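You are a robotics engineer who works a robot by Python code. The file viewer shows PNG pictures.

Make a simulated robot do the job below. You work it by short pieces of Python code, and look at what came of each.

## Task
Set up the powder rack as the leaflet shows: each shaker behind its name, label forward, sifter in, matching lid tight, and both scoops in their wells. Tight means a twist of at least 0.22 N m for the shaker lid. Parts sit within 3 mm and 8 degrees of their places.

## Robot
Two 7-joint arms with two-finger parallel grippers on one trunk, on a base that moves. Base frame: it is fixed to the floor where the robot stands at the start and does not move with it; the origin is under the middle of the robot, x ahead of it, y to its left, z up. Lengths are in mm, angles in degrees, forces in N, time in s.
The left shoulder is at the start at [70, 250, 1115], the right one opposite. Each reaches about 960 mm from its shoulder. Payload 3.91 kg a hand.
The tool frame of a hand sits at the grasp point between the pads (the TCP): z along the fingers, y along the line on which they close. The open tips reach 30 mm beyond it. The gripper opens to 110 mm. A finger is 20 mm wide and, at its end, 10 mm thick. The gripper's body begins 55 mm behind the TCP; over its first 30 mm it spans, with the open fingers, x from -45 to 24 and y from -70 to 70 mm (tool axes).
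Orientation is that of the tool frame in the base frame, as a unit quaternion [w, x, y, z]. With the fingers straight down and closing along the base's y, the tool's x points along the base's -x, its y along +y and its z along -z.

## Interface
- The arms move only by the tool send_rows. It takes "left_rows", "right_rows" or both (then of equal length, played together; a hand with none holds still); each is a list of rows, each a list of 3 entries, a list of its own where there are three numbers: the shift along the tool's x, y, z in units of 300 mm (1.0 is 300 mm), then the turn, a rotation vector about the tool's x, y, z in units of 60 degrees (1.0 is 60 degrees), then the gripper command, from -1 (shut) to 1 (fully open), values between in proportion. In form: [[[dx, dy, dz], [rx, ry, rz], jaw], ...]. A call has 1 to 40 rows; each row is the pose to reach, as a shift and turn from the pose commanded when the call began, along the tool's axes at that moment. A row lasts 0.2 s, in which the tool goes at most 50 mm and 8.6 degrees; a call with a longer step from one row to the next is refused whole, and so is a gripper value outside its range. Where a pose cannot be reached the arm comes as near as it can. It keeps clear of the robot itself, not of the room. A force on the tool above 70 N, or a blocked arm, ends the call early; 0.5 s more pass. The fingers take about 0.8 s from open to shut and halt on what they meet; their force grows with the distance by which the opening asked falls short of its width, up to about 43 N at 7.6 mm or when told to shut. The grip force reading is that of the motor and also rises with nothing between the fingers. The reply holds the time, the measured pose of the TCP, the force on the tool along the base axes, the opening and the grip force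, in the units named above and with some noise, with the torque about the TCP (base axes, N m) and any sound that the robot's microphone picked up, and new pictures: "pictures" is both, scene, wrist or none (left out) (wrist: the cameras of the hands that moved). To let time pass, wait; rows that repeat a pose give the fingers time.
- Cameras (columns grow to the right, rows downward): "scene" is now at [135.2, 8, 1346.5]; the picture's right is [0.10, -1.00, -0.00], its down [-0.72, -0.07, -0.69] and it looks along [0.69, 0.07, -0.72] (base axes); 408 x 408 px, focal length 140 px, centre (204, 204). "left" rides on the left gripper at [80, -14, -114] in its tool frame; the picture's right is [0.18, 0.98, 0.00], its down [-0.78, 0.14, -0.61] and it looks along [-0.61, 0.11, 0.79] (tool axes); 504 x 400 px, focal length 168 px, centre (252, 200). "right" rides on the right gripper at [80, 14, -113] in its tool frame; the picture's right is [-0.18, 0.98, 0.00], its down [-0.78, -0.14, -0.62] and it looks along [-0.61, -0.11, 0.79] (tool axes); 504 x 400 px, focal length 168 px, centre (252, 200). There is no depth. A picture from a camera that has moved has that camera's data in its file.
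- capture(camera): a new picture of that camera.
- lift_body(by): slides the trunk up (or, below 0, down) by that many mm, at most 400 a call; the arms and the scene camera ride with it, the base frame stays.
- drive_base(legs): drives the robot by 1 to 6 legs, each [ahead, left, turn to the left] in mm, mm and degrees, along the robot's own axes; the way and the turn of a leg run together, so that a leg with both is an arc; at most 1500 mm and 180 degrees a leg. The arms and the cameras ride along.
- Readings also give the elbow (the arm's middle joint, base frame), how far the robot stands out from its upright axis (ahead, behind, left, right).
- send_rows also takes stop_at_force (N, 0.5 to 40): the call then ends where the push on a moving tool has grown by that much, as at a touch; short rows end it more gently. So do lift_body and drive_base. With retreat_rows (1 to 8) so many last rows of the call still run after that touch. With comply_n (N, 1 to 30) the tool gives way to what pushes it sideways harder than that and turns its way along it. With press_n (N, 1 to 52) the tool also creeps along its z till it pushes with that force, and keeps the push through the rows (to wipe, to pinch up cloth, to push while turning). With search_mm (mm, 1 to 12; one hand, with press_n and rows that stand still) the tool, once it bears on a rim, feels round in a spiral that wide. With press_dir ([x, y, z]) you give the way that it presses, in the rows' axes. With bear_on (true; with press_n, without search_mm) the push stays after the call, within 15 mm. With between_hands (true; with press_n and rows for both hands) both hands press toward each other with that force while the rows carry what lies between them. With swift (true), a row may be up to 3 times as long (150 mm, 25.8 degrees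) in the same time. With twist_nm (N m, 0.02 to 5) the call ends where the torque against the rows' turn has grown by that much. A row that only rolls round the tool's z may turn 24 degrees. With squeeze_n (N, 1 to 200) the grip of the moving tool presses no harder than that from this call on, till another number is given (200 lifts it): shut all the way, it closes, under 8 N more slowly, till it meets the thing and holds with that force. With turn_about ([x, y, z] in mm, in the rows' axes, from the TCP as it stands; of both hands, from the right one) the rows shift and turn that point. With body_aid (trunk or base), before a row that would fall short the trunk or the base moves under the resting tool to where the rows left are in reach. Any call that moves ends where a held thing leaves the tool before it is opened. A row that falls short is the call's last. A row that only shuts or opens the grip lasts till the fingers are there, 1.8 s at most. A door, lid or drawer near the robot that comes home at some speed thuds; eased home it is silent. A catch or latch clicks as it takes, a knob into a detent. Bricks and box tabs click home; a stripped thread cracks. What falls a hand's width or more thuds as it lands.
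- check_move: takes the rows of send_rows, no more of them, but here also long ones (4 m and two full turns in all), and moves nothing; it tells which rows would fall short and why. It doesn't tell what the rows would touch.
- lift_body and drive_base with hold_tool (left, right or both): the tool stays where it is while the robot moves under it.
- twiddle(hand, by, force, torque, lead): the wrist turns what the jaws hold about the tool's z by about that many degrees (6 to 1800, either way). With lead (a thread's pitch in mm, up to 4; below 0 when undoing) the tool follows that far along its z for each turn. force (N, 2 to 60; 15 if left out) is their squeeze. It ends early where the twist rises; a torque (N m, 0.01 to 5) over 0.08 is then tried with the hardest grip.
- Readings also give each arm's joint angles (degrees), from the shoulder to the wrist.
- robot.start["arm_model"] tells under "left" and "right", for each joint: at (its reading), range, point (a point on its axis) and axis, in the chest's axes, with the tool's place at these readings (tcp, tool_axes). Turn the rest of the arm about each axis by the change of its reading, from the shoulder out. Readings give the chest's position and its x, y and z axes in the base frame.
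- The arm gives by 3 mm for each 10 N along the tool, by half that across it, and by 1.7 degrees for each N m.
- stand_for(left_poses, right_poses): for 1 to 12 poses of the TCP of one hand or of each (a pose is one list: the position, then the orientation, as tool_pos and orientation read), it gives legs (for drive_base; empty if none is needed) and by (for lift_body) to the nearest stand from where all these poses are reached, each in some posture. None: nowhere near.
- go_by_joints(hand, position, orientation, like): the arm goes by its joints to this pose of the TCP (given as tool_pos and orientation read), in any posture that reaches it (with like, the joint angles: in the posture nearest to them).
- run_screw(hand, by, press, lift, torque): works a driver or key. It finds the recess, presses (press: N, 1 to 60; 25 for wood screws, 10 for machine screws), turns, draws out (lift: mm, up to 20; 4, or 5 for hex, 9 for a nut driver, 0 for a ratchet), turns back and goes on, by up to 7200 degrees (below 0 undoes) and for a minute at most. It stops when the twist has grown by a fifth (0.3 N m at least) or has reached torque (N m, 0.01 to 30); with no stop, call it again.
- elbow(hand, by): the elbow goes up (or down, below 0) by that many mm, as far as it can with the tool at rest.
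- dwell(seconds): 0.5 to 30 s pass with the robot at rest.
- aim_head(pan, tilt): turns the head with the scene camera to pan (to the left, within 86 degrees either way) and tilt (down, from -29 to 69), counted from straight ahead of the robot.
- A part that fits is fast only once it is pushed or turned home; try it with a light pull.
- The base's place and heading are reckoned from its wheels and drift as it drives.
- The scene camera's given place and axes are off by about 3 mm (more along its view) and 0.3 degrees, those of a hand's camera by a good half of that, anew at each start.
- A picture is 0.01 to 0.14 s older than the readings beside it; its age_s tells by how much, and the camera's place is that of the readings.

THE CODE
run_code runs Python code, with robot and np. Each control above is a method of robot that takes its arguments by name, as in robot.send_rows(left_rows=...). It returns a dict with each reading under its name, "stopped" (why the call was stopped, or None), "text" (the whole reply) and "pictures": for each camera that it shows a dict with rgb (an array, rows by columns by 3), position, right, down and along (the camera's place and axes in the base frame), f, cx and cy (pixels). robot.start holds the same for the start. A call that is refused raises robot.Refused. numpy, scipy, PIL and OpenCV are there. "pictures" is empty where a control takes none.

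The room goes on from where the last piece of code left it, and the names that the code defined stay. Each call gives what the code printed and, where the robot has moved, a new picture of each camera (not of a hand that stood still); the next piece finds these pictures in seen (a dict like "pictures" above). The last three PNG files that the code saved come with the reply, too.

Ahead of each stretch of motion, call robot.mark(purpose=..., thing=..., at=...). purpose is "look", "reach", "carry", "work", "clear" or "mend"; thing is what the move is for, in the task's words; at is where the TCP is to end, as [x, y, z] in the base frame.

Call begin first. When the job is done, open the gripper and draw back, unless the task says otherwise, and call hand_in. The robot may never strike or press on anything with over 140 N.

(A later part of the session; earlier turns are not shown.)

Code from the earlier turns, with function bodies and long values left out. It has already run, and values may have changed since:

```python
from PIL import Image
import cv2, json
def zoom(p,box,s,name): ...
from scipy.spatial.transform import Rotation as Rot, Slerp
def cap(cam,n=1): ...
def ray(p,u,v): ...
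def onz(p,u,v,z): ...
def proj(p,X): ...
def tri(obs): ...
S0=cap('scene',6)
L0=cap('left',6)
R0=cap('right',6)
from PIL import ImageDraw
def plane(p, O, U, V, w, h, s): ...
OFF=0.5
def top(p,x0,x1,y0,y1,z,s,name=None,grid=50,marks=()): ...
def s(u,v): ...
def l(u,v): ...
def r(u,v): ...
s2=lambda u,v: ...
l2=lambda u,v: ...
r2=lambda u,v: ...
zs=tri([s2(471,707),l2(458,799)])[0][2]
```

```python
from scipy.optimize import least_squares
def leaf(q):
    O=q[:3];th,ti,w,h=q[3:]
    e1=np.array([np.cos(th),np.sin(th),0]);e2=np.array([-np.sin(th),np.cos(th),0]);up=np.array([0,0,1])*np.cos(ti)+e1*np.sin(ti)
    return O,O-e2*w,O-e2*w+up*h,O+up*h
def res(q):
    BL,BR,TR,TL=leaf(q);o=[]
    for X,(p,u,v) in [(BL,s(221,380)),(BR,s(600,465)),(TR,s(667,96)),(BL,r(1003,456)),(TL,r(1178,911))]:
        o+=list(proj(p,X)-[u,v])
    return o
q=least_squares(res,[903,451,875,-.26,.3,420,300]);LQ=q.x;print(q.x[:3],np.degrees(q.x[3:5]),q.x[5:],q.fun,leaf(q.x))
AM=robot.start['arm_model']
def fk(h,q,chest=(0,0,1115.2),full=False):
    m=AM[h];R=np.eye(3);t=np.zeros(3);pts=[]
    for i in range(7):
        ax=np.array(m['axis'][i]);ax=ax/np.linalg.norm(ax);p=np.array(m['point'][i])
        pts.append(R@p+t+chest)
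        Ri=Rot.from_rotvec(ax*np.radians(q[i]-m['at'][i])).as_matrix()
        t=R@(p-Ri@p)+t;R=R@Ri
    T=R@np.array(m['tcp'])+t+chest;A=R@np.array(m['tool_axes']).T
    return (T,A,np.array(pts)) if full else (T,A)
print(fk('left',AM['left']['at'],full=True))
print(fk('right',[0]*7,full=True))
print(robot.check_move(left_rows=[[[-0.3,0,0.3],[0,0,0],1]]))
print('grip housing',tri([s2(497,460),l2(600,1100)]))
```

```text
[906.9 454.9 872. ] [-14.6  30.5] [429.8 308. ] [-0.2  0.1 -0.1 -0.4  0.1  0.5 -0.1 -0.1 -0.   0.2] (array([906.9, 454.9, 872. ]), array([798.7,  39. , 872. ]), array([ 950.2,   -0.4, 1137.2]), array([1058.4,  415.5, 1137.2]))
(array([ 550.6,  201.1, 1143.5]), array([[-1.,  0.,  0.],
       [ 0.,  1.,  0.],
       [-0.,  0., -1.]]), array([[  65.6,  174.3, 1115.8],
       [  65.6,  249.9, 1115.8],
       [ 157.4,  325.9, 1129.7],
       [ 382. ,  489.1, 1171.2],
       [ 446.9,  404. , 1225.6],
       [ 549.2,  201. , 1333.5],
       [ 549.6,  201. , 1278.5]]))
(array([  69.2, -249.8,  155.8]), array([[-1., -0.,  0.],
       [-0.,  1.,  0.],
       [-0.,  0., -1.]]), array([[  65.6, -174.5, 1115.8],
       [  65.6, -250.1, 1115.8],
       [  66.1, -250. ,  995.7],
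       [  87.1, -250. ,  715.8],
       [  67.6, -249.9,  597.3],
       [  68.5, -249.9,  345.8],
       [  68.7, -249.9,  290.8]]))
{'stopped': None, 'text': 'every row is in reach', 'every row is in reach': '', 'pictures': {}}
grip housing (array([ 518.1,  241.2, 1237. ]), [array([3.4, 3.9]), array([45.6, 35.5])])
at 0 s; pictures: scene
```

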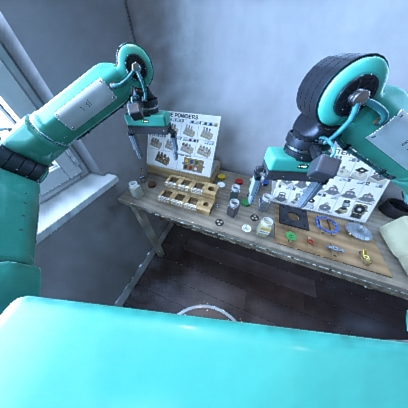

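```python
RD=np.diag([-1.,1,-1])
def ori(yaw,pitch=0,roll=0):
    return Rot.from_euler('z',yaw,degrees=True).as_matrix()@Rot.from_euler('y',-pitch,degrees=True).as_matrix()@Rot.from_euler('x',roll,degrees=True).as_matrix()@RD
def quat(R):
    q=Rot.from_matrix(R).as_quat();return [float(q[3]),float(q[0]),float(q[1]),float(q[2])]
def mat(q): return Rot.from_quat([q[1],q[2],q[3],q[0]]).as_matrix()
def ik(h,pos,R,chest,q0=None,w=0.02):
    m=AM[h];lo,hi=np.array(m['range']).T
    q0=np.clip(np.array(m['at'] if q0 is None else q0,float),lo+.5,hi-.5)
    def f(q):
        T,A=fk(h,q,chest)
        return np.r_[T-pos,Rot.from_matrix(A@R.T).as_rotvec()*300,w*(q-q0)[:6]]
    o=least_squares(f,q0,bounds=(lo,hi))
    return o.x,np.linalg.norm(o.fun[:6]),fk(h,o.x,chest,True)[2][3]
KR={'maca':(500,-213,880),'maca_up':(500,-213,1030),'wsift':(511,-150,837),'blue':(860,-290,837),'yellow':(895,-30,837),'cellmaca':(756,237,925),'cellmaca_up':(756,237,1020),'cacaocell':(680,261,885)}
KL={'coco':(680,436,880),'scoop':(800,440,920),'brown':(776,386,837),'well':(614,46,930),'cellmaca':(756,237,925),'blk':(532,-27,837),'yellow':(895,-30,837)}
for ch in [(170,0,1115),(200,-20,1115),(170,0,1215)]:
    print(ch)
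    for h,K in (('right',KR),('left',KL)):
        for k,p in K.items():
            q,e,el=ik(h,np.array(p,float),ori(-15),np.array(ch,float));print('  ',h,k,q.round(),round(e,1),el.round())
print(robot.stand_for(left_poses=[list(p)+quat(ori(-15)) for p in list(KL.values())[:5]],right_poses=[list(p)+quat(ori(-15)) for p in KR.values()])['text'])
ps=[robot.capture(camera='left')['pictures']['left'] for i in range(8)]
print(np.std([p['position'] for p in ps],0)*100,np.std([p['along'] for p in ps],0)*5730)
```

```text
(170, 0, 1115)
   right maca [  65.   57.  -74.  144. -101.   98.  -81.] 5.6 [ 450. -575. 1023.]
   right maca_up [ 84.  54. -59. 143. -71. 108. -74.] 0.0 [ 486. -563. 1098.]
   right wsift [  65.   45.  -83.  139. -109.   96.  -73.] 0.0 [ 506. -519.  993.]
   right blue [  75.   39.  -78.   76. -102.   89. -130.] 0.0 [ 547. -489. 1037.]
   right yellow [  80.    8.  -85.   55. -101.   88. -118.] 0.0 [ 629. -287. 1047.]
   right cellmaca [ 87. -19. -86.  51. -95.  93. -96.] 0.0 [ 608. -102. 1101.]
   right cellmaca_up [ 95. -20. -81.  48. -90.  99. -97.] 0.0 [ 603.  -96. 1155.]
   right cacaocell [ 83. -19. -88.  63. -98.  91. -84.] 0.0 [ 605. -102. 1073.]
   left coco [  77.   74.  -81.  108.  -95.   87. -161.] 0.0 [ 364.  628. 1089.]
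   left scoop [  81.   59.  -78.   85.  -95.   94. -169.] 0.0 [ 458.  581. 1085.]
   left brown [  74.   57.  -80.   92.  -99.   86. -161.] 0.0 [ 459.  576. 1055.]
   left well [  81.   27.  -80.  118.  -94.   99. -104.] 0.0 [ 598.  412. 1063.]
   left cellmaca [  81.   46.  -78.  101.  -95.   97. -141.] 0.0 [ 525.  524. 1074.]
   left blk [  73.   15.  -90.  121. -106.   94.  -90.] 0.0 [ 611.  334. 1004.]
   left yellow [  80.   -0.  -86.   47. -100.   87. -148.] 0.0 [ 630.  228. 1051.]
(200, -20, 1115)
   right maca [  56.   49.  -65.  144. -102.  107.  -76.] 27.1 [ 498. -562.  970.]
   right maca_up [ 78.  45. -52. 144. -69. 114. -64.] 12.6 [ 554. -544. 1070.]
   right wsift [  65.   41.  -85.  142. -111.   98.  -65.] 0.0 [ 554. -516.  984.]
   right blue [  74.   41.  -78.   84. -102.   90. -124.] 0.0 [ 569. -519. 1033.]
   right yellow [  79.    9.  -85.   62. -101.   88. -112.] 0.0 [ 657. -313. 1042.]
   right cellmaca [ 87. -20. -86.  54. -95.  93. -91.] 0.0 [ 633. -112. 1100.]
   right cellmaca_up [ 96. -21. -81.  51. -90.  99. -92.] 0.0 [ 629. -107. 1155.]
   right cacaocell [ 83. -21. -89.  64. -97.  91. -80.] 0.0 [ 628. -106. 1073.]
   left coco [  77.   79.  -83.  112.  -94.   86. -162.] 0.0 [ 359.  619. 1097.]
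   left scoop [  80.   64.  -78.   90.  -94.   94. -170.] 0.0 [ 458.  580. 1088.]
   left brown [  73.   63.  -81.   97.  -98.   85. -161.] 0.0 [ 460.  576. 1061.]
   left well [  80.   30.  -80.  125.  -93.   99. -101.] 0.0 [ 618.  412. 1061.]
   left cellmaca [  80.   51.  -77.  107.  -94.   97. -140.] 0.0 [ 530.  528. 1074.]
   left blk [  72.   17.  -91.  127. -107.   95.  -86.] 0.0 [ 636.  327. 1000.]
   left yellow [  79.    6.  -85.   60. -101.   88. -142.] 0.0 [ 659.  255. 1045.]
(170, 0, 1215)
   right maca [  57.   57.  -86.  140. -119.   88.  -83.] 0.0 [ 432. -577. 1092.]
   right maca_up [ 68.  55. -66. 144. -91. 104. -79.] 8.8 [ 464. -569. 1135.]
   right wsift [  56.   45.  -91.  132. -124.   88.  -77.] 0.0 [ 484. -519. 1052.]
   right blue [  68.   37.  -81.   70. -105.   80. -132.] 0.0 [ 546. -474. 1095.]
   right yellow [  73.    5.  -87.   48. -103.   79. -121.] 0.0 [ 619. -266. 1099.]
   right cellmaca [  79.  -20.  -90.   48. -100.   86.  -97.] 0.0 [ 599.  -97. 1146.]
   right cellmaca_up [ 87. -19. -86.  51. -95.  92. -96.] 0.0 [ 607. -102. 1198.]
   right cacaocell [  74.  -20.  -93.   58. -103.   84.  -86.] 0.0 [ 592.  -97. 1117.]
   left coco [  68.   71.  -86.  105. -101.   76. -161.] 0.0 [ 373.  622. 1163.]
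   left scoop [  73.   58.  -81.   83.  -98.   84. -170.] 0.0 [ 458.  577. 1151.]
   left brown [  66.   55.  -83.   87. -103.   76. -162.] 0.0 [ 464.  564. 1118.]
   left well [  73.   27.  -87.  116. -106.   92. -107.] 0.0 [ 585.  415. 1110.]
   left cellmaca [  73.   45.  -82.   99. -102.   88. -142.] 0.0 [ 519.  521. 1133.]
   left blk [  65.   16.  -97.  115. -118.   88.  -93.] 0.0 [ 589.  338. 1049.]
   left yellow [  73.   -4.  -88.   38. -103.   79. -152.] 0.0 [ 617.  203. 1103.]
legs: [[225.0, 225.0, 0.0]]
by: 100.0
[0. 0. 0.] [0. 0. 0.]
at 0 s; pictures: scene
```

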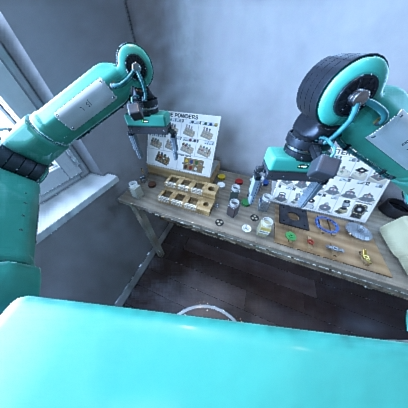

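```python
ST=dict(robot.start)
CMD={h:(np.array(ST[h+'_tool_pos'],float),mat(ST[h+'_orientation'])) for h in ('left','right')}
JAW={'left':1.0,'right':1.0}
def jw(width): return float(np.clip(width/55-1,-1,1))
def meas(h): return np.array(ST[h+'_tool_pos'],float),mat(ST[h+'_orientation'])
def relrows(base,poses,jaws):
    p0,R0=base;rows=[];prev=np.zeros(3)
    for (p,R),j in zip(poses,jaws):
        rv=Rot.from_matrix(R0.T@R).as_rotvec();n=np.linalg.norm(rv)
        if n>1e-6:
            c=[rv,rv-2*np.pi*rv/n];rv=min(c,key=lambda x:np.linalg.norm(x-prev))
        prev=rv
        rows.append([[float(x) for x in R0.T@(p-p0)/300],[float(x) for x in np.degrees(rv)/60],float(j)])
    return rows
def chk(h,poses):
    r=robot.check_move(**{h+'_rows':relrows(CMD[h],poses,[1]*len(poses))});return r['text']
for off in [(170,0,0),(150,-40,0)]:
    print(off)
    for h,K in (('right',KR),('left',{**KL,'maca':KR['maca'],'maca_up':KR['maca_up'],'wsift':KR['wsift']})):
        for k,p in K.items():
            print('  ',h,k,chk(h,[(np.array(p,float)-off,ori(-15))])[:260])
```

```text
(170, 0, 0)
   right maca right hand would fall short: row 1 (row 1: joint 4 at its end (1 is at the shoulder); short by 44.0 mm and 3.0 degrees; the last pose is in reach with the trunk moved by 50.0 mm; with body_aid the robot looks for a place from which the rows are in reach)
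   right maca_up every row is in reach
   right wsift every row is in reach
   right blue every row is in reach
   right yellow every row is in reach
   right cellmaca right hand would fall short: row 1 (row 1: the arm would meet the other arm; short by 170.0 mm and 6.0 degrees; the last pose is in reach with the trunk moved by 50.0 mm; with body_aid the robot looks for a place from which the rows are in reach)
   right cellmaca_up right hand would fall short: row 1 (row 1: the arm would meet the other arm; short by 159.0 mm and 5.0 degrees; the last pose is in reach with the trunk moved by 150.0 mm; with body_aid the robot looks for a place from which the rows are in reach)
   right cacaocell every row is in reach
   left coco every row is in reach
   left scoop every row is in reach
   left brown every row is in reach
   left well every row is in reach
   left cellmaca every row is in reach
   left blk every row is in reach
   left yellow every row is in reach
   left maca left hand would fall short: row 1 (row 1: the arm would meet the other arm; short by 227.0 mm and 6.0 degrees; another posture of the arm reaches the last pose; with body_aid the robot looks for a place from which the rows are in reach)
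   left maca_up left hand would fall short: row 1 (row 1: the arm would meet the other arm; short by 192.0 mm and 5.0 degrees; the last pose is in reach with the trunk moved by 150.0 mm; with body_aid the robot looks for a place from which the rows are in reach)
   left wsift left hand would fall short: row 1 (row 1: the arm would meet the other arm; short by 169.0 mm and 5.0 degrees; another posture of the arm reaches the last pose; with body_aid the robot looks for a place from which the rows are in reach)
(150, -40, 0)
   right maca every row is in reach
   right maca_up every row is in reach
   right wsift every row is in reach
   right blue every row is in reach
   right yellow every row is in reach
   right cellmaca right hand would fall short: row 1 (row 1: the arm would meet the other arm; short by 216.0 mm and 6.0 degrees; no clear posture reaches the last pose from here; it does with the base 100.0 mm ahead and 0.0 to the left; with body_aid the robot looks for a plac
   right cellmaca_up right hand would fall short: row 1 (row 1: the arm would meet the other arm; short by 203.0 mm and 6.0 degrees; no clear posture reaches the last pose from here; it does with the base 100.0 mm ahead and 0.0 to the left and the trunk moved by 150.0; with body_a
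   right cacaocell right hand would fall short: row 1 (row 1: the arm would meet the other arm; short by 76.0 mm and 2.0 degrees; no clear posture reaches the last pose from here; it does with the base 71.0 mm ahead and 71.0 to the left; it does with the tool turned by [14.0, -4
   left coco every row is in reach
   left scoop left hand would fall short: row 1 (row 1: joint 7 at its end (1 is at the shoulder); short by 18.0 mm and 1.0 degrees; another posture of the arm reaches the last pose; with body_aid the robot looks for a place from which the rows are in reach)
   left brown every row is in reach
   left well every row is in reach
   left cellmaca every row is in reach
   left blk every row is in reach
   left yellow every row is in reach
   left maca left hand would fall short: row 1 (row 1: the arm would meet the other arm; short by 182.0 mm and 5.0 degrees; another posture of the arm reaches the last pose; with body_aid the robot looks for a place from which the rows are in reach)
   left maca_up left hand would fall short: row 1 (row 1: the arm would meet the other arm; short by 147.0 mm and 5.0 degrees; the last pose is in reach with the trunk moved by 150.0 mm; with body_aid the robot looks for a place from which the rows are in reach)
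   left wsift left hand would fall short: row 1 (row 1: the arm would meet the other arm; short by 109.0 mm and 3.0 degrees; another posture of the arm reaches the last pose; with body_aid the robot looks for a place from which the rows are in reach)
at 0 s; pictures: scene
```

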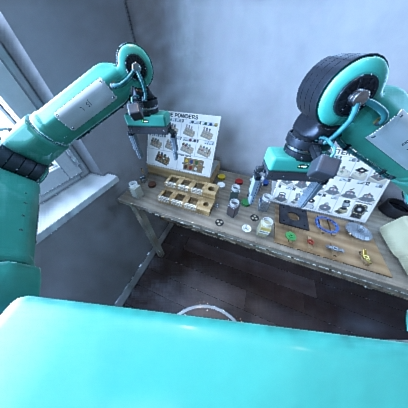

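```python
TH=np.radians(-15);E1=np.array([np.cos(TH),np.sin(TH),0]);E2=np.array([-np.sin(TH),np.cos(TH),0]);EZ=np.array([0,0,1.])
def ab(p): return np.array([np.dot(p[:2],E1[:2]),np.dot(p[:2],E2[:2])])
def xy(a,b,z): return a*E1+b*E2+z*EZ
def Rz(d): return Rot.from_euler('z',d,degrees=True).as_matrix()
def loc(st,p,R):
    x,y,hd,dz=st
    return Rz(-hd)@(np.array(p,float)-[x,y,dz]),Rz(-hd)@R
for st in [(105,-30,15,50),(115,-15,12,50)]:
    print(st)
    parkL=loc(st,xy(380,520,1080),ori(-15,45));parkR=loc(st,xy(550,-300,1050),ori(-15))
    for h,K in (('right',KR),('left',KL)):
        for k,p in K.items():
            P_=loc(st,p,ori(-15 if h=='right' else 15))
            q,e,el=ik(h,P_[0],P_[1],np.array([0,0,1115.]))
            el=Rz(st[2])@el+[st[0],st[1],st[3]]
            o='left' if h=='right' else 'right';pk=parkL if h=='right' else parkR
            t=robot.check_move(**{h+'_rows':relrows(CMD[h],[CMD[h],P_],[1,1]),o+'_rows':relrows(CMD[o],[pk,pk],[1,1])})['text']
            print('  ',h,k,q.round(),round(e,1),ab(el).round(),el[2].round(),t[:200])
```

```text
(105, -30, 15, 50)
   right maca [  62.   71.  -81.  143. -109.   87.  -79.] 0.0 [ 592. -442.] 1099.0 every row is in reach
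   right maca_up [ 77.  70. -64. 144. -81. 102. -76.] 1.6 [ 606. -431.] 1141.0 right hand would fall short: row 2 (row 2: joint 4 at its end (1 is at the shoulder); short by 17.0 mm and 2.0 degrees; the last pose is in reach with the trunk moved by -50.0 mm; with body_aid the ro
   right wsift [  59.   58.  -84.  136. -116.   88.  -72.] 0.0 [ 627. -370.] 1050.0 every row is in reach
   right blue [  69.   52.  -77.   73. -101.   83. -130.] 0.0 [ 656. -326.] 1077.0 every row is in reach
   right yellow [  76.   21.  -83.   51. -101.   83. -120.] 0.0 [ 673. -106.] 1075.0 every row is in reach
   right cellmaca [ 83.  -5. -86.  48. -98.  89. -97.] 0.0 [605.  60.] 1122.0 every row is in reach
   right cellmaca_up [ 90.  -5. -83.  48. -94.  96. -97.] 0.0 [606.  61.] 1173.0 every row is in reach
   right cacaocell [  79.   -5.  -87.   60. -101.   88.  -85.] 0.0 [601.  58.] 1093.0 every row is in reach
   left coco [  75.   42.  -81.   79. -100.   87. -144.] 0.0 [175. 618.] 1092.0 right hand would fall short: row 1 (row 1: joint 4 at its end (1 is at the shoulder); short by 158.0 mm and 12.0 degrees; another posture of the arm reaches the last pose; with body_aid the robot look
   left scoop [  83.   23.  -82.   44.  -98.   89. -159.] 0.0 [297. 552.] 1121.0 right hand would fall short: row 1 (row 1: joint 4 at its end (1 is at the shoulder); short by 158.0 mm and 12.0 degrees; another posture of the arm reaches the last pose; with body_aid the robot look
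   left brown [  76.   24.  -83.   54. -101.   83. -150.] 0.0 [283. 554.] 1076.0 right hand would fall short: row 1 (row 1: joint 4 at its end (1 is at the shoulder); short by 158.0 mm and 12.0 degrees; another posture of the arm reaches the last pose; with body_aid the robot look
   left well [  79.   11.  -85.   96. -100.   94.  -96.] 0.0 [350. 492.] 1096.0 right hand would fall short: row 1 (row 1: joint 4 at its end (1 is at the shoulder); short by 158.0 mm and 12.0 degrees; another posture of the arm reaches the last pose; with body_aid the robot look
   left cellmaca [  81.   19.  -83.   70.  -99.   91. -130.] 0.0 [315. 534.] 1110.0 right hand would fall short: row 1 (row 1: joint 4 at its end (1 is at the shoulder); short by 158.0 mm and 12.0 degrees; another posture of the arm reaches the last pose; with body_aid the robot look
   left blk [  71.    5.  -93.  102. -109.   89.  -82.] 0.0 [364. 447.] 1037.0 right hand would fall short: row 1 (row 1: joint 4 at its end (1 is at the shoulder); short by 158.0 mm and 12.0 degrees; another posture of the arm reaches the last pose; with body_aid the robot look
   left yellow [  78.  -23.  -90.   19.  -98.   75. -138.] 66.3 [434. 273.] 1093.0 left hand would fall short: row 2 (row 2: joint 2 at its end (1 is at the shoulder); short by 92.0 mm and 0.0 degrees; no clear posture reaches the last pose from here; it does with the base 200.0 mm 
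(115, -15, 12, 50)
   right maca [  62.   70.  -81.  142. -109.   87.  -81.] 0.0 [ 578. -444.] 1096.0 every row is in reach
   right maca_up [ 77.  69. -64. 144. -81. 102. -78.] 1.0 [ 594. -433.] 1140.0 right hand would fall short: row 2 (row 2: joint 4 at its end (1 is at the shoulder); short by 13.0 mm and 2.0 degrees; the last pose is in reach with the trunk moved by -50.0 mm; with body_aid the ro
   right wsift [  59.   57.  -84.  136. -116.   88.  -74.] 0.0 [ 616. -373.] 1047.0 every row is in reach
   right blue [  70.   50.  -78.   72. -101.   83. -131.] 0.0 [ 650. -321.] 1075.0 every row is in reach
   right yellow [  76.   19.  -84.   51. -102.   83. -120.] 0.0 [ 670. -104.] 1075.0 every row is in reach
   right cellmaca [ 83.  -7. -86.  50. -98.  89. -97.] 0.0 [607.  59.] 1121.0 every row is in reach
   right cellmaca_up [ 90.  -7. -83.  50. -94.  96. -96.] 0.0 [609.  61.] 1173.0 every row is in reach
   right cacaocell [  79.   -7.  -88.   61. -101.   88.  -85.] 0.0 [602.  58.] 1093.0 every row is in reach
   left coco [  74.   48.  -81.   85. -100.   87. -140.] 0.0 [177. 644.] 1093.0 every row is in reach
   left scoop [  81.   30.  -81.   54.  -98.   89. -153.] 0.0 [291. 591.] 1117.0 every row is in reach
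   left brown [  74.   30.  -83.   63. -101.   83. -145.] 0.0 [282. 588.] 1074.0 every row is in reach
   left well [  79.   13.  -85.  100. -100.   95.  -91.] 0.0 [372. 508.] 1094.0 every row is in reach
   left cellmaca [  80.   24.  -82.   76.  -99.   92. -125.] 0.0 [325. 562.] 1107.0 every row is in reach
   left blk [  71.    6.  -93.  104. -109.   90.  -78.] 0.0 [388. 457.] 1036.0 every row is in reach
   left yellow [  78.  -23.  -90.   16.  -98.   76. -137.] 49.9 [454. 272.] 1093.0 left hand would fall short: row 2 (row 2: joint 2 at its end (1 is at the shoulder); short by 68.0 mm and 0.0 degrees; no clear posture reaches the last pose from here; it does with the base 71.0 mm a
at 0 s; pictures: scene
```

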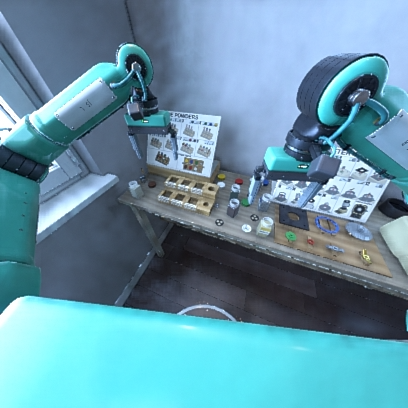

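```python
CAMT={}
for h,p in (('left',L0),('right',R0)):
    t,R=meas(h)
    CAMT[h]=(R.T@(p['position']-t),R.T@np.array([p['right'],p['down'],p['along']]).T)
    print(h,CAMT[h][0],np.round(CAMT[h][1]*1000))
def vcam(h,pos,R):
    c,A=CAMT[h];A=R@A
    return dict(position=pos+R@c,right=A[:,0],down=A[:,1],along=A[:,2],f=168.3,cx=252.,cy=200.)
BL,BR,TR,TL=leaf(LQ);LU=(TL-BL)/np.linalg.norm(TL-BL);LR=(BR-BL)/np.linalg.norm(BR-BL);LN=np.cross(LR,LU);print(LN*100)
Rl=ori(-14.6,50)
campos=BL+LR*215+LU*215+LN*215
Plook=campos-Rl@CAMT['left'][0];print(Plook,(Plook+Rl[:,2]*30-BL)@LN)
vc=vcam('left',Plook,Rl)
print(proj(vc,[BL,BR,TR,TL,BL+LR*215+LU*100,BL+LR*215+LU*290]))
for st in [(100,-25,14,0),(95,-25,14,30)]:
    print(st)
    parkL=loc(st,xy(380,520,1080),ori(-15,45))
    for k,p in KR.items():
        P_=loc(st,p,ori(-15))
        print('  ',k,robot.check_move(right_rows=relrows(CMD['right'],[CMD['right'],P_],[1,1]),left_rows=relrows(CMD['left'],[parkL,parkL],[1,1]))['text'][:200])
    P_=loc(st,Plook,Rl);print(chk('left',[P_]));q,e,el=ik('left',*P_,np.array([0,0,1115.]));print(q,e,ab(Rz(st[2])@el+[st[0],st[1],0]))
```

```text
left [  78.7  -13.2 -114.3] [[ 178. -776. -606.]
 [ 984.  139.  110.]
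 [  -1. -615.  788.]]
right [  79.2   14.6 -113.3] [[-177. -774. -608.]
 [ 984. -140. -109.]
 [  -0. -617.  787.]]
[-83.4  21.7  50.8]
[ 916.3  243.9 1153.2] 59.72172505512916
[[ 617.8 -190.9]
 [-219.2 -634.9]
 [  62.9  157.6]
 [ 376.3  204.9]
 [ 269.1  -53.1]
 [ 237.2  171.3]]
(100, -25, 14, 0)
   maca every row is in reach
   maca_up every row is in reach
   wsift every row is in reach
   blue every row is in reach
   yellow every row is in reach
   cellmaca every row is in reach
   cellmaca_up every row is in reach
   cacaocell every row is in reach
every row is in reach
[  94.3   16.7  -70.8   58.2 -108.1   60.8 -166.7] 0.007611198374878379 [330.6 524.4]
(95, -25, 14, 30)
   maca every row is in reach
   maca_up every row is in reach
   wsift every row is in reach
   blue every row is in reach
   yellow every row is in reach
   cellmaca every row is in reach
   cellmaca_up every row is in reach
   cacaocell every row is in reach
every row is in reach
[  91.9   16.9  -71.3   58.6 -109.4   58.6 -166.4] 0.0076731036466330185 [326.1 524.5]
at 0 s; pictures: scene
```

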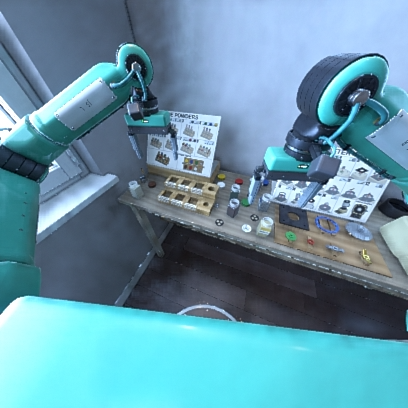

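```python
def upd(r,sync=()):
    for k,v in r.items():
        if k not in('pictures',): ST[k]=v
    for h in sync: CMD[h]=meas(h)
def show(r,h=None):
    hs=[h] if h else ['left','right']
    print('t',r.get('time_s'),'stopped:',r['stopped'])
    for h in hs:
        p,R=meas(h)
        print(' ',h,p,'err',p-CMD[h][0],np.degrees(Rot.from_matrix(R@CMD[h][1].T).as_rotvec()),'w',ST[h+'_width'],'g',ST[h+'_grip_force'],'F',ST[h+'_wrist_force'],'T',ST[h+'_wrist_torque'],'\n    q',ST[h+'_joint angles'],'elbow ab',ab(ST[h+'_elbow']),ST[h+'_elbow'][2])
    known=('time_s','left_','right_','trunk travel','robot x','stands out','chest','head pan')
    for ln in r['text'].split('\n'):
        if not ln.startswith(known): print('  >>',ln)
robot.mark(purpose='reach',thing='powder rack',at=[595,305,1138])
r=robot.drive_base(legs=[[96,-37,14]]);upd(r,('left','right'));print(r['text'])
S1=cap('scene',4);L1=cap('left',4);R1=cap('right',4)
zoom(S1,(130,80,370,280),5,'a.png')
```

```text
time_s: 1.9
left_tool_pos: [590.6, 310.3, 1138.8]
left_orientation: [0.0, -0.125, 0.992, 0.0]
left_wrist_force: [-0.5, 0.7, 0.3]
left_wrist_torque: [0.0, 0.0, 0.01]
left_width: 110.0
left_grip_force: 0.1
left_joint angles: [98.4, 39.3, -68.4, 98.6, -78.7, 115.3, -117.0]
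left_elbow: [351.9, 545.2, 1168.2]
right_tool_pos: [520.7, -68.0, 1120.8]
right_orientation: [-0.001, -0.125, 0.992, 0.0]
right_wrist_force: [-1.1, 0.5, -0.2]
right_wrist_torque: [0.01, -0.01, 0.0]
right_width: 110.0
right_grip_force: 0.0
right_joint angles: [94.1, 37.3, -58.6, 124.9, -66.3, 115.1, -86.2]
right_elbow: [602.5, -389.1, 1150.3]
trunk travel left (down, up): [-550.0, 390.0]
robot x, y, heading: [97.5, -26.7, 14.4]
stands out: [613.0, 290.0, 572.0, 561.0]
chest position: [102.3, -24.2, 1115.1]
chest axes: [[0.9686, 0.2488, -0.0035], [-0.2488, 0.9686, -0.0002], [0.0034, 0.0011, 1.0]]
head pan, tilt: [5.6, 46.2]
at 2 s; pictures: scene, right, left, a.png
```

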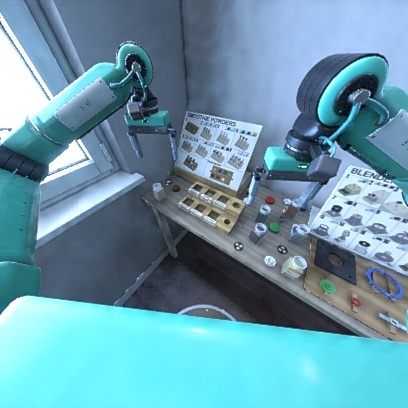

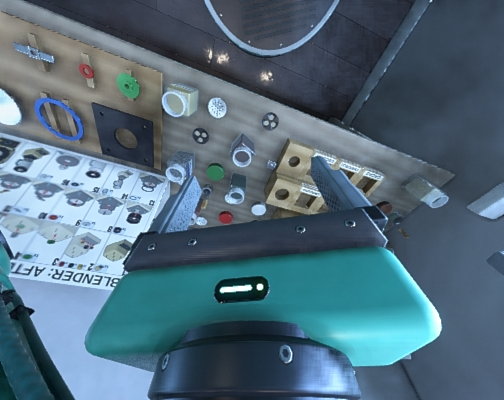

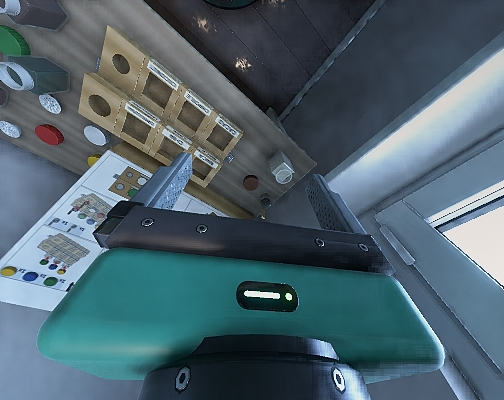

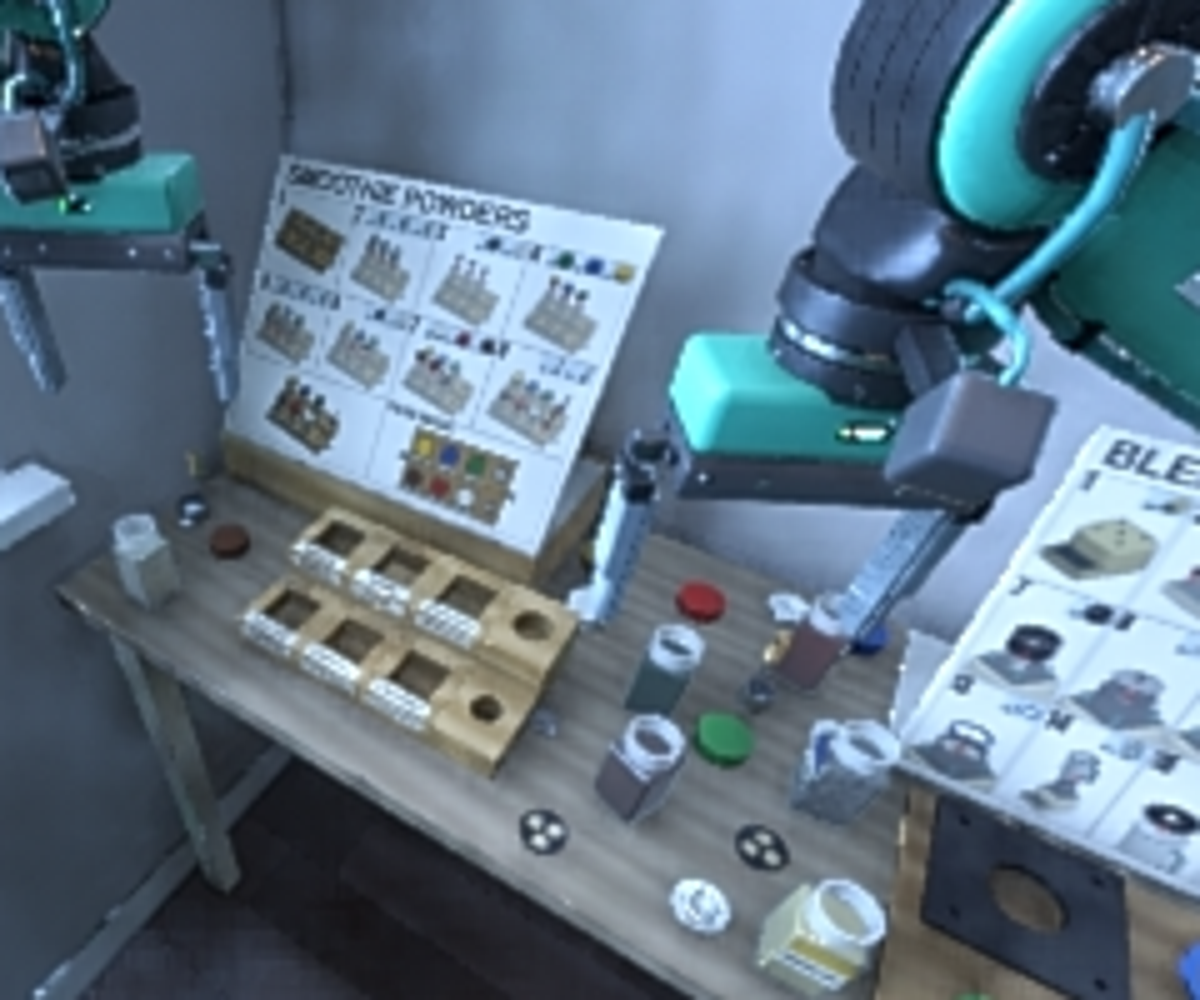

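```python
def ypr(R,near=0):
    e=Rot.from_matrix(R@RD.T).as_euler('ZYX',degrees=True)
    y=e[0]+360*np.round((near-e[0])/360)
    return np.array([y,-e[1],e[2]])
YAW={'left':14.4,'right':14.4}
def cur(h):
    p,R=CMD[h];return np.r_[p,ypr(R,YAW[h]),JAW[h]]
def W(p,yaw=None,pitch=0,roll=0,w=None,rad=40):
    return dict(p=np.array(p,float),yaw=yaw,pitch=pitch,roll=roll,w=w,rad=rad)
def path(h,wps,v=42,om=8.0,acc=14,vend=None,n=None):
    pts=[cur(h)]
    for w in wps:
        pr=pts[-1]
        pts.append(np.r_[w['p'],pr[3] if w['yaw'] is None else w['yaw'],w['pitch'],w['roll'],pr[6] if w['w'] is None else jw(w['w'])])
    def ln(d): return max(np.linalg.norm(d[:3]),np.linalg.norm(d[3:6])*v/om,1e-6)
    dense=[pts[0]]
    def line(a,b): 
        for t in np.linspace(0,1,60)[1:]: dense.append(a+(b-a)*t)
    for i in range(1,len(pts)-1):
        a,b,c=pts[i-1],pts[i],pts[i+1];rad=wps[i-1]['rad']
        f1=min(rad/ln(b-a),0.5 if i>1 else .9);f2=min(rad/ln(c-b),0.5 if i<len(pts)-2 else .9)
        p1=b+(a-b)*f1;p2=b+(c-b)*f2
        line(dense[-1],p1)
        for t in np.linspace(0,1,30)[1:]: dense.append((1-t)**2*p1+2*t*(1-t)*b+t*t*p2)
    line(dense[-1],pts[-1])
    D=np.array(dense);s_=np.r_[0,np.cumsum([ln(d) for d in np.diff(D,axis=0)])];L=s_[-1]
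    ss=np.linspace(0,L,2001);mid=(ss[1:]+ss[:-1])/2
    vv=np.minimum(v,np.minimum(np.sqrt(2*acc*mid),np.sqrt(2*acc*(vend or 0.7)*(L-mid))))
    tt=np.r_[0,np.cumsum(np.diff(ss)/vv)]
    N=max(int(np.ceil(tt[-1])),1,n or 0)
    sk=np.interp(np.linspace(0,tt[-1],N+1)[1:],tt,ss)
    return np.array([np.interp(sk,s_,D[:,j]) for j in range(7)]).T
def torows(h,Q): return relrows(CMD[h],[(q[:3],ori(*q[3:6])) for q in Q],np.clip(Q[:,6],-1,1))
def commit(h,q): CMD[h]=(q[:3].copy(),ori(*q[3:6]));YAW[h]=q[3];JAW[h]=float(np.clip(q[6],-1,1))
def play(Qs,check=True,quiet=False,**kw):
    N=max(len(Q) for Q in Qs.values())
    Qs={h:np.vstack([Q]+[Q[-1:]]*(N-len(Q))) for h,Q in Qs.items()}
    args={h+'_rows':torows(h,Q) for h,Q in Qs.items()}
    if check:
        t=robot.check_move(**args)['text']
        if 'every row is in reach' not in t: raise RuntimeError(t)
    r=robot.send_rows(**args,**kw);upd(r)
    for h,Q in Qs.items():
        commit(h,Q[-1])
        if r['stopped'] or 'press_n' in kw or 'comply_n' in kw:
            CMD[h]=meas(h)
    if not quiet: show(r,list(Qs)[0] if len(Qs)==1 else None)
    return r
def go(h,wps,v=42,om=8.0,acc=14,vend=None,**kw): return play({h:path(h,wps,v,om,acc,vend)},**kw)
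campos=BL+LR*215+LU*160+LN*235
Plook=campos-Rl@CAMT['left'][0];print(Plook,(Plook+Rl[:,2]*30-BL)@LN)
print(proj(vcam('left',Plook,Rl),[BL+LR*215+LU*70,BL+LR*215+LU*290,BL+LU*100,BR+LU*100,BL+LU*280,BR+LU*280]))
Q=path('left',[W(Plook,-14.6,50)]);print(len(Q))
robot.mark(purpose='look',thing='leaflet',at=[float(x) for x in Plook])
r=play({'left':Q})
L2=cap('left',4)
def leafview(p,s=3,name='a.png'):
    Image.fromarray(plane(p,TL-LR*15+LU*10,LR,-LU,460,330,s)).save(name)
leafview(L2)
```

```text
[ 872.6  255.3 1116. ] 79.72172505512913
[[260.9   4.4]
 [233.2 200. ]
 [431.4  87.6]
 [ 25.3 -12.1]
 [360.  212.5]
 [ 83.1 172.7]]
11
t 5.1 stopped: None
  left [ 872.4  252.3 1115.2] err [-0.2 -3.  -0.8] [ 0.1  0.1 -0.1] w 110.0 g 0.1 F [-0.4, 0.7, 0.3] T [-0.01, 0.01, 0.04] 
    q [95.1, 25.9, -78.8, 74.9, -107.9, 57.4, -156.2] elbow ab [284.7 569.2] 1151.8
  >> left joints allow a turn about the tool's z of: [10.0, -360.0]
at 5 s; pictures: scene, left, a.png
```

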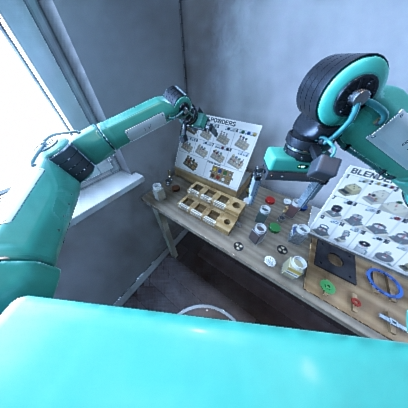

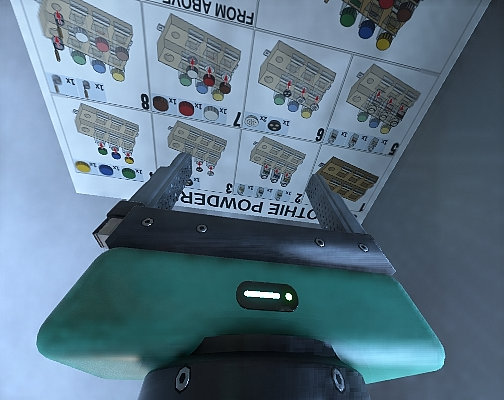

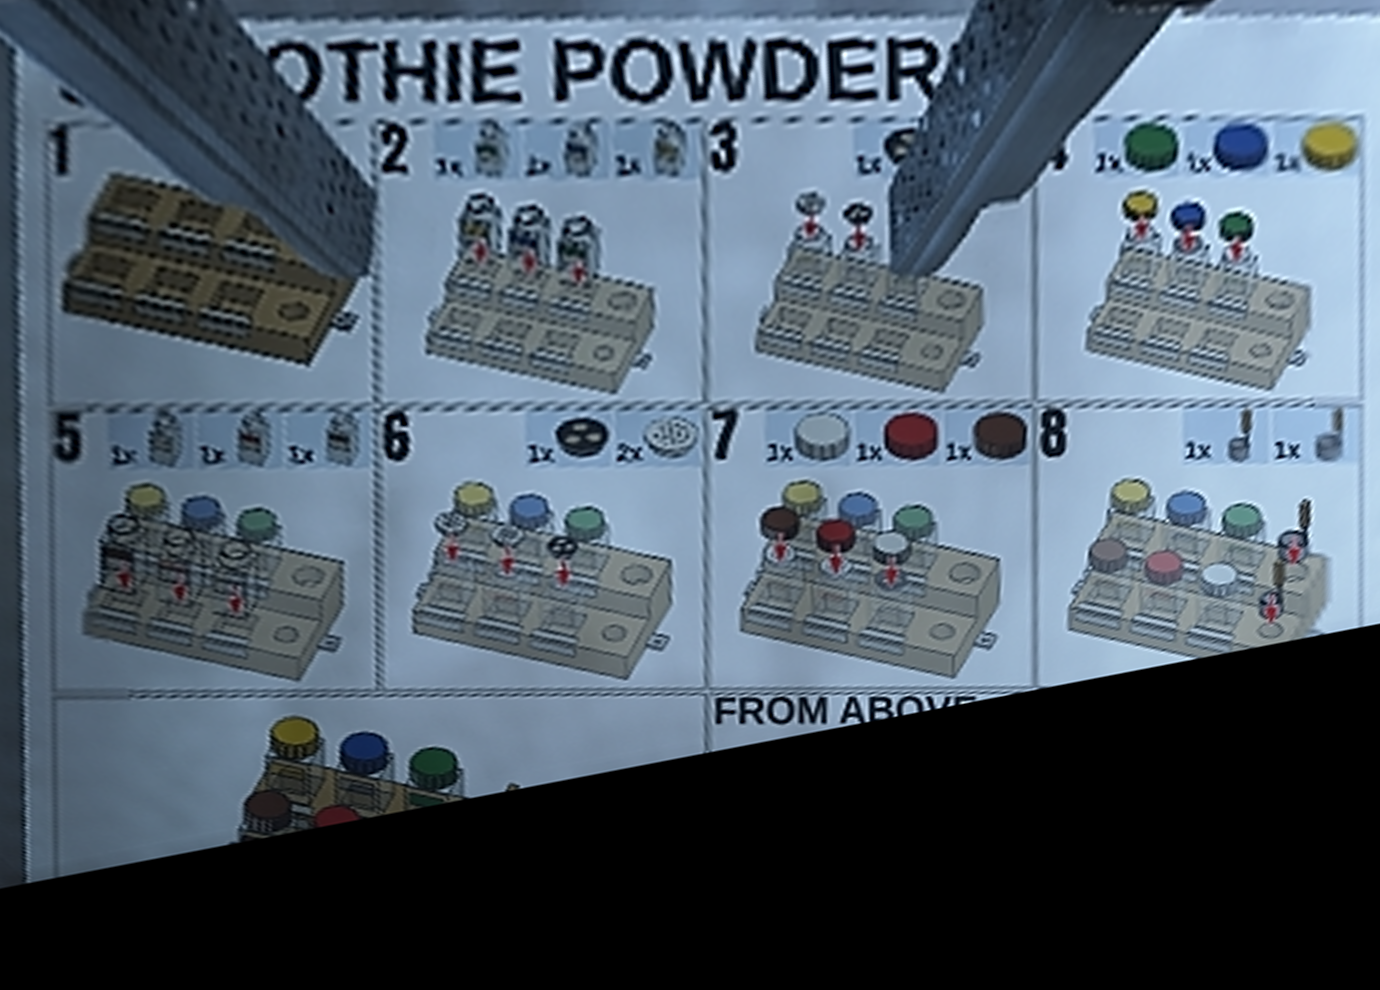

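```python
print(L2['position']-(meas('left')[0]+meas('left')[1]@CAMT['left'][0]))
Image.fromarray(plane(L2,TL+LR*320-LU*120,LR,-LU,120,100,9)).save('a.png')
leafview(L1,3,'b.png')
leafview(S1,3,'c.png')
```

```text
[ 0.7 -0.4 -0.5]
at 5 s; pictures: a.png, b.png, c.png
```

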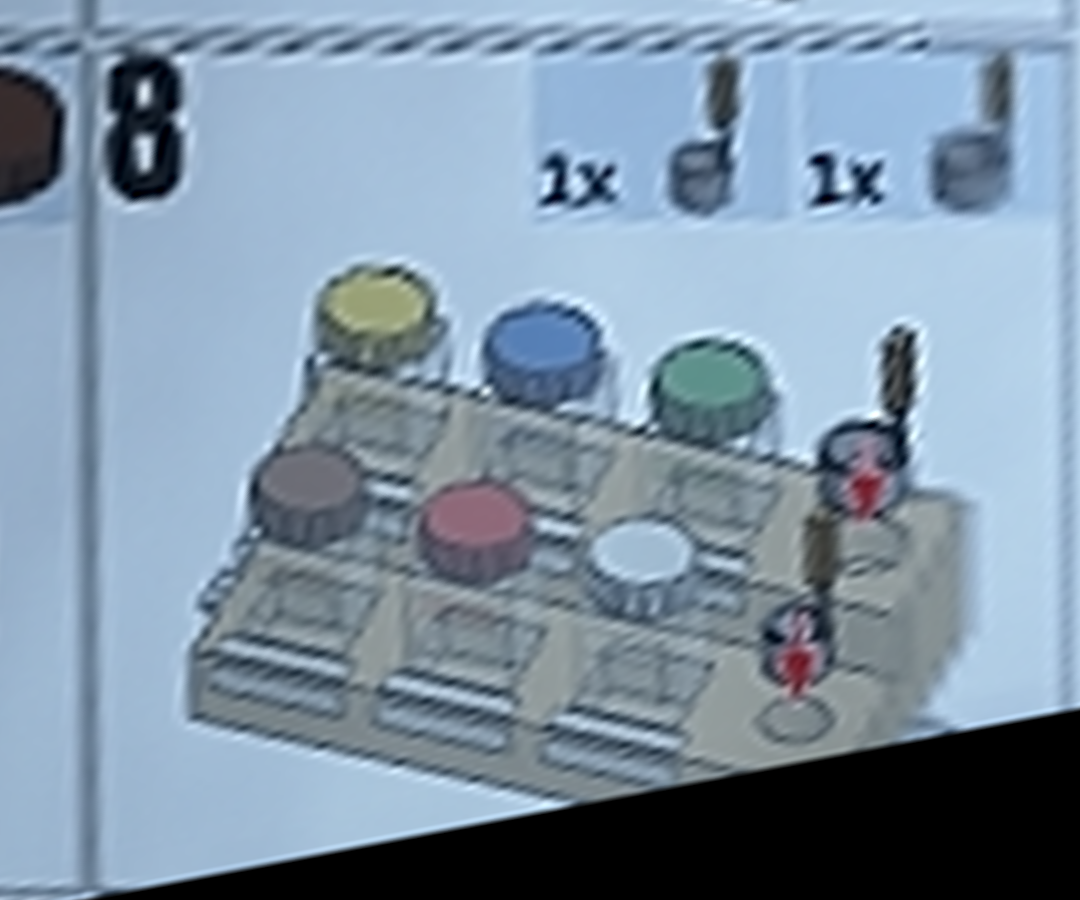

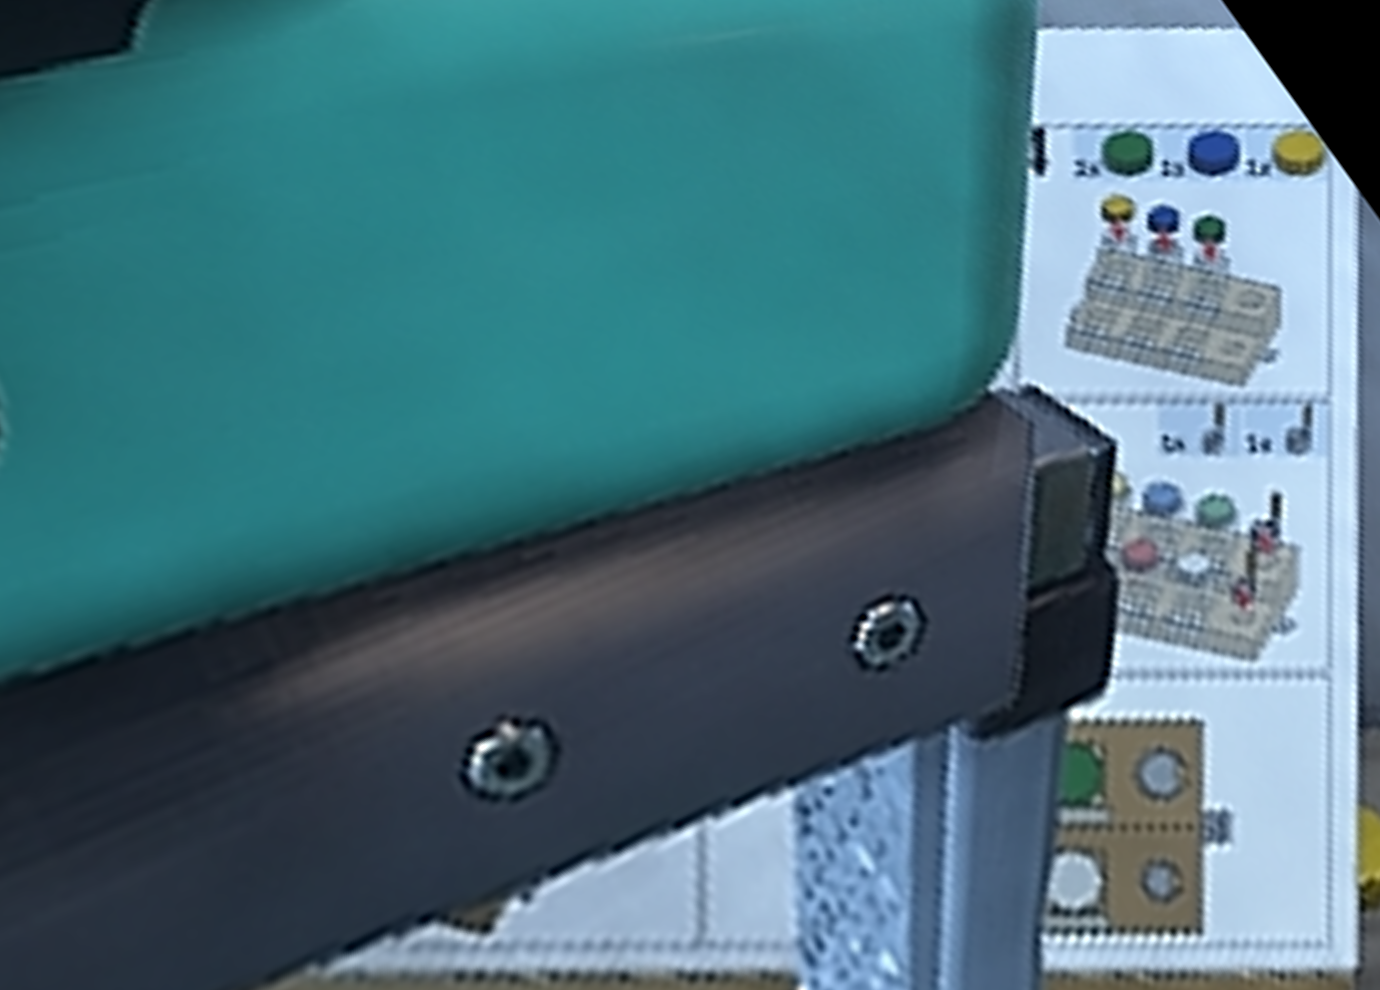

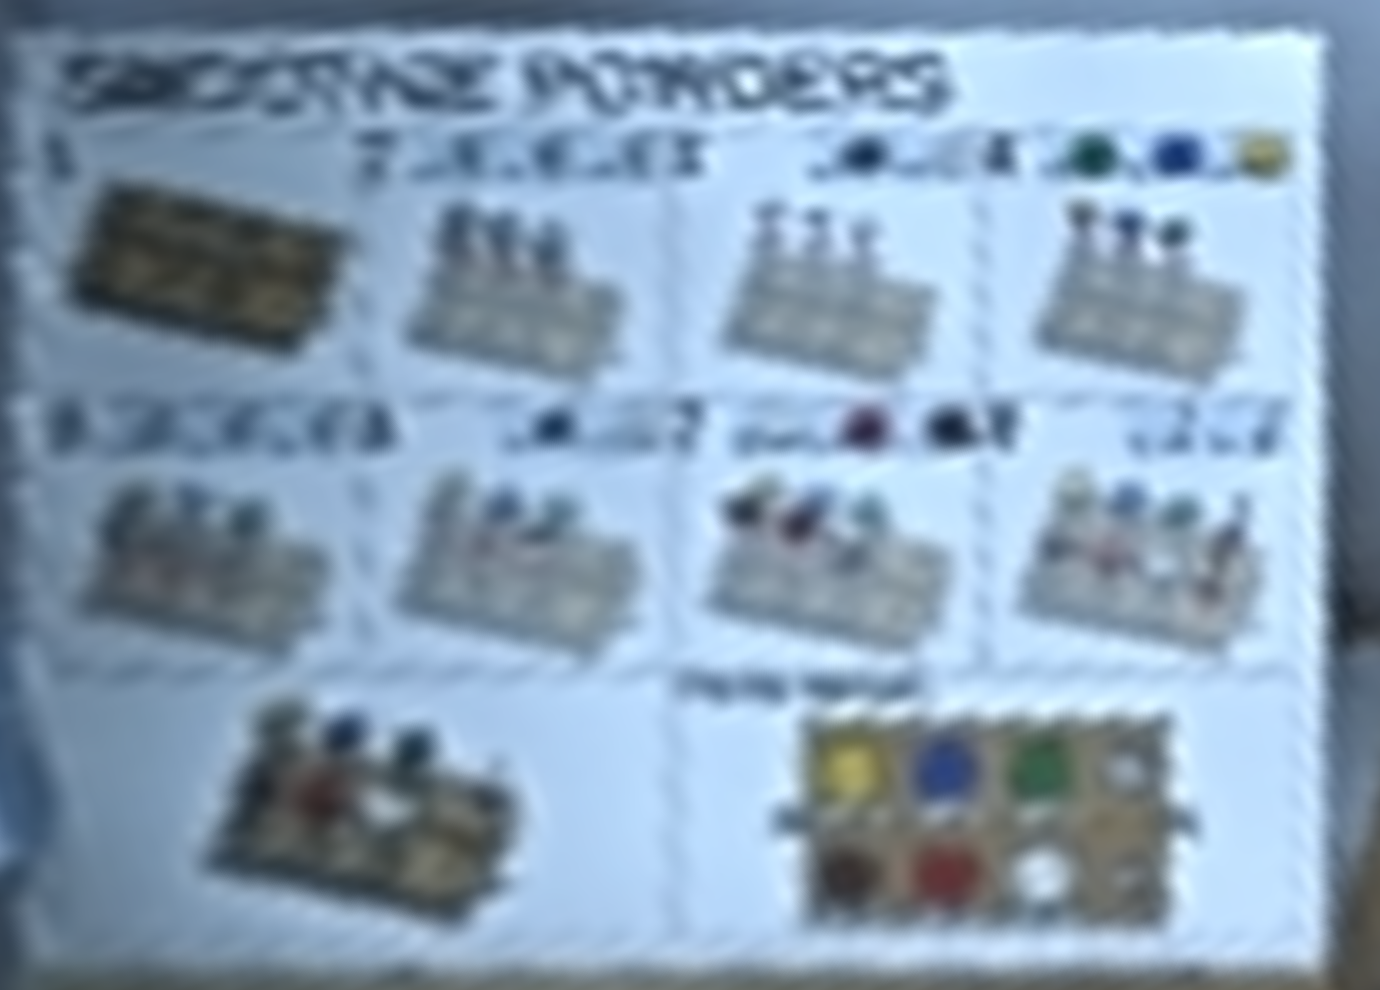

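```python
def tab(p,a0,a1,b0,b1,z,s,name=None,grid=25,marks=(),gain=1.0):
    a=plane(p,xy(a1,b1,z),-E2,-E1,b1-b0,a1-a0,s)
    if gain!=1: a=np.clip(a.astype(float)*gain,0,255).astype(np.uint8)
    im=Image.fromarray(a);d=ImageDraw.Draw(im,'RGBA')
    if grid:
        for x in np.arange(np.ceil(a0/grid)*grid,a1,grid):
            d.line([(0,(a1-x)*s),(im.width,(a1-x)*s)],fill=(255,255,0,45));d.text((2,(a1-x)*s),'%d'%x,fill=(255,255,0,255))
        for y in np.arange(np.ceil(b0/grid)*grid,b1,grid):
            d.line([((b1-y)*s,0),((b1-y)*s,im.height)],fill=(255,255,0,45));d.text(((b1-y)*s+2,2),'%d'%y,fill=(255,255,0,255))
    for m in marks:
        u,v=(b1-m[1])*s,(a1-m[0])*s
        d.line([(u-5,v),(u+5,v)],fill=(255,0,0,255));d.line([(u,v-5),(u,v+5)],fill=(255,0,0,255))
        if len(m)>2: d.ellipse([u-m[2]*s,v-m[2]*s,u+m[2]*s,v+m[2]*s],outline=(255,0,0,255))
    if name: im.save(name)
    return im
tab(L1,520,740,140,500,843,4,'a.png',gain=1.3)
tab(L1,520,740,140,500,880,4,'b.png',gain=1.3)
tab(R1,470,950,-150,260,808,2.5,'c.png',grid=50)
```

```text
at 5 s; pictures: a.png, b.png, c.png
```

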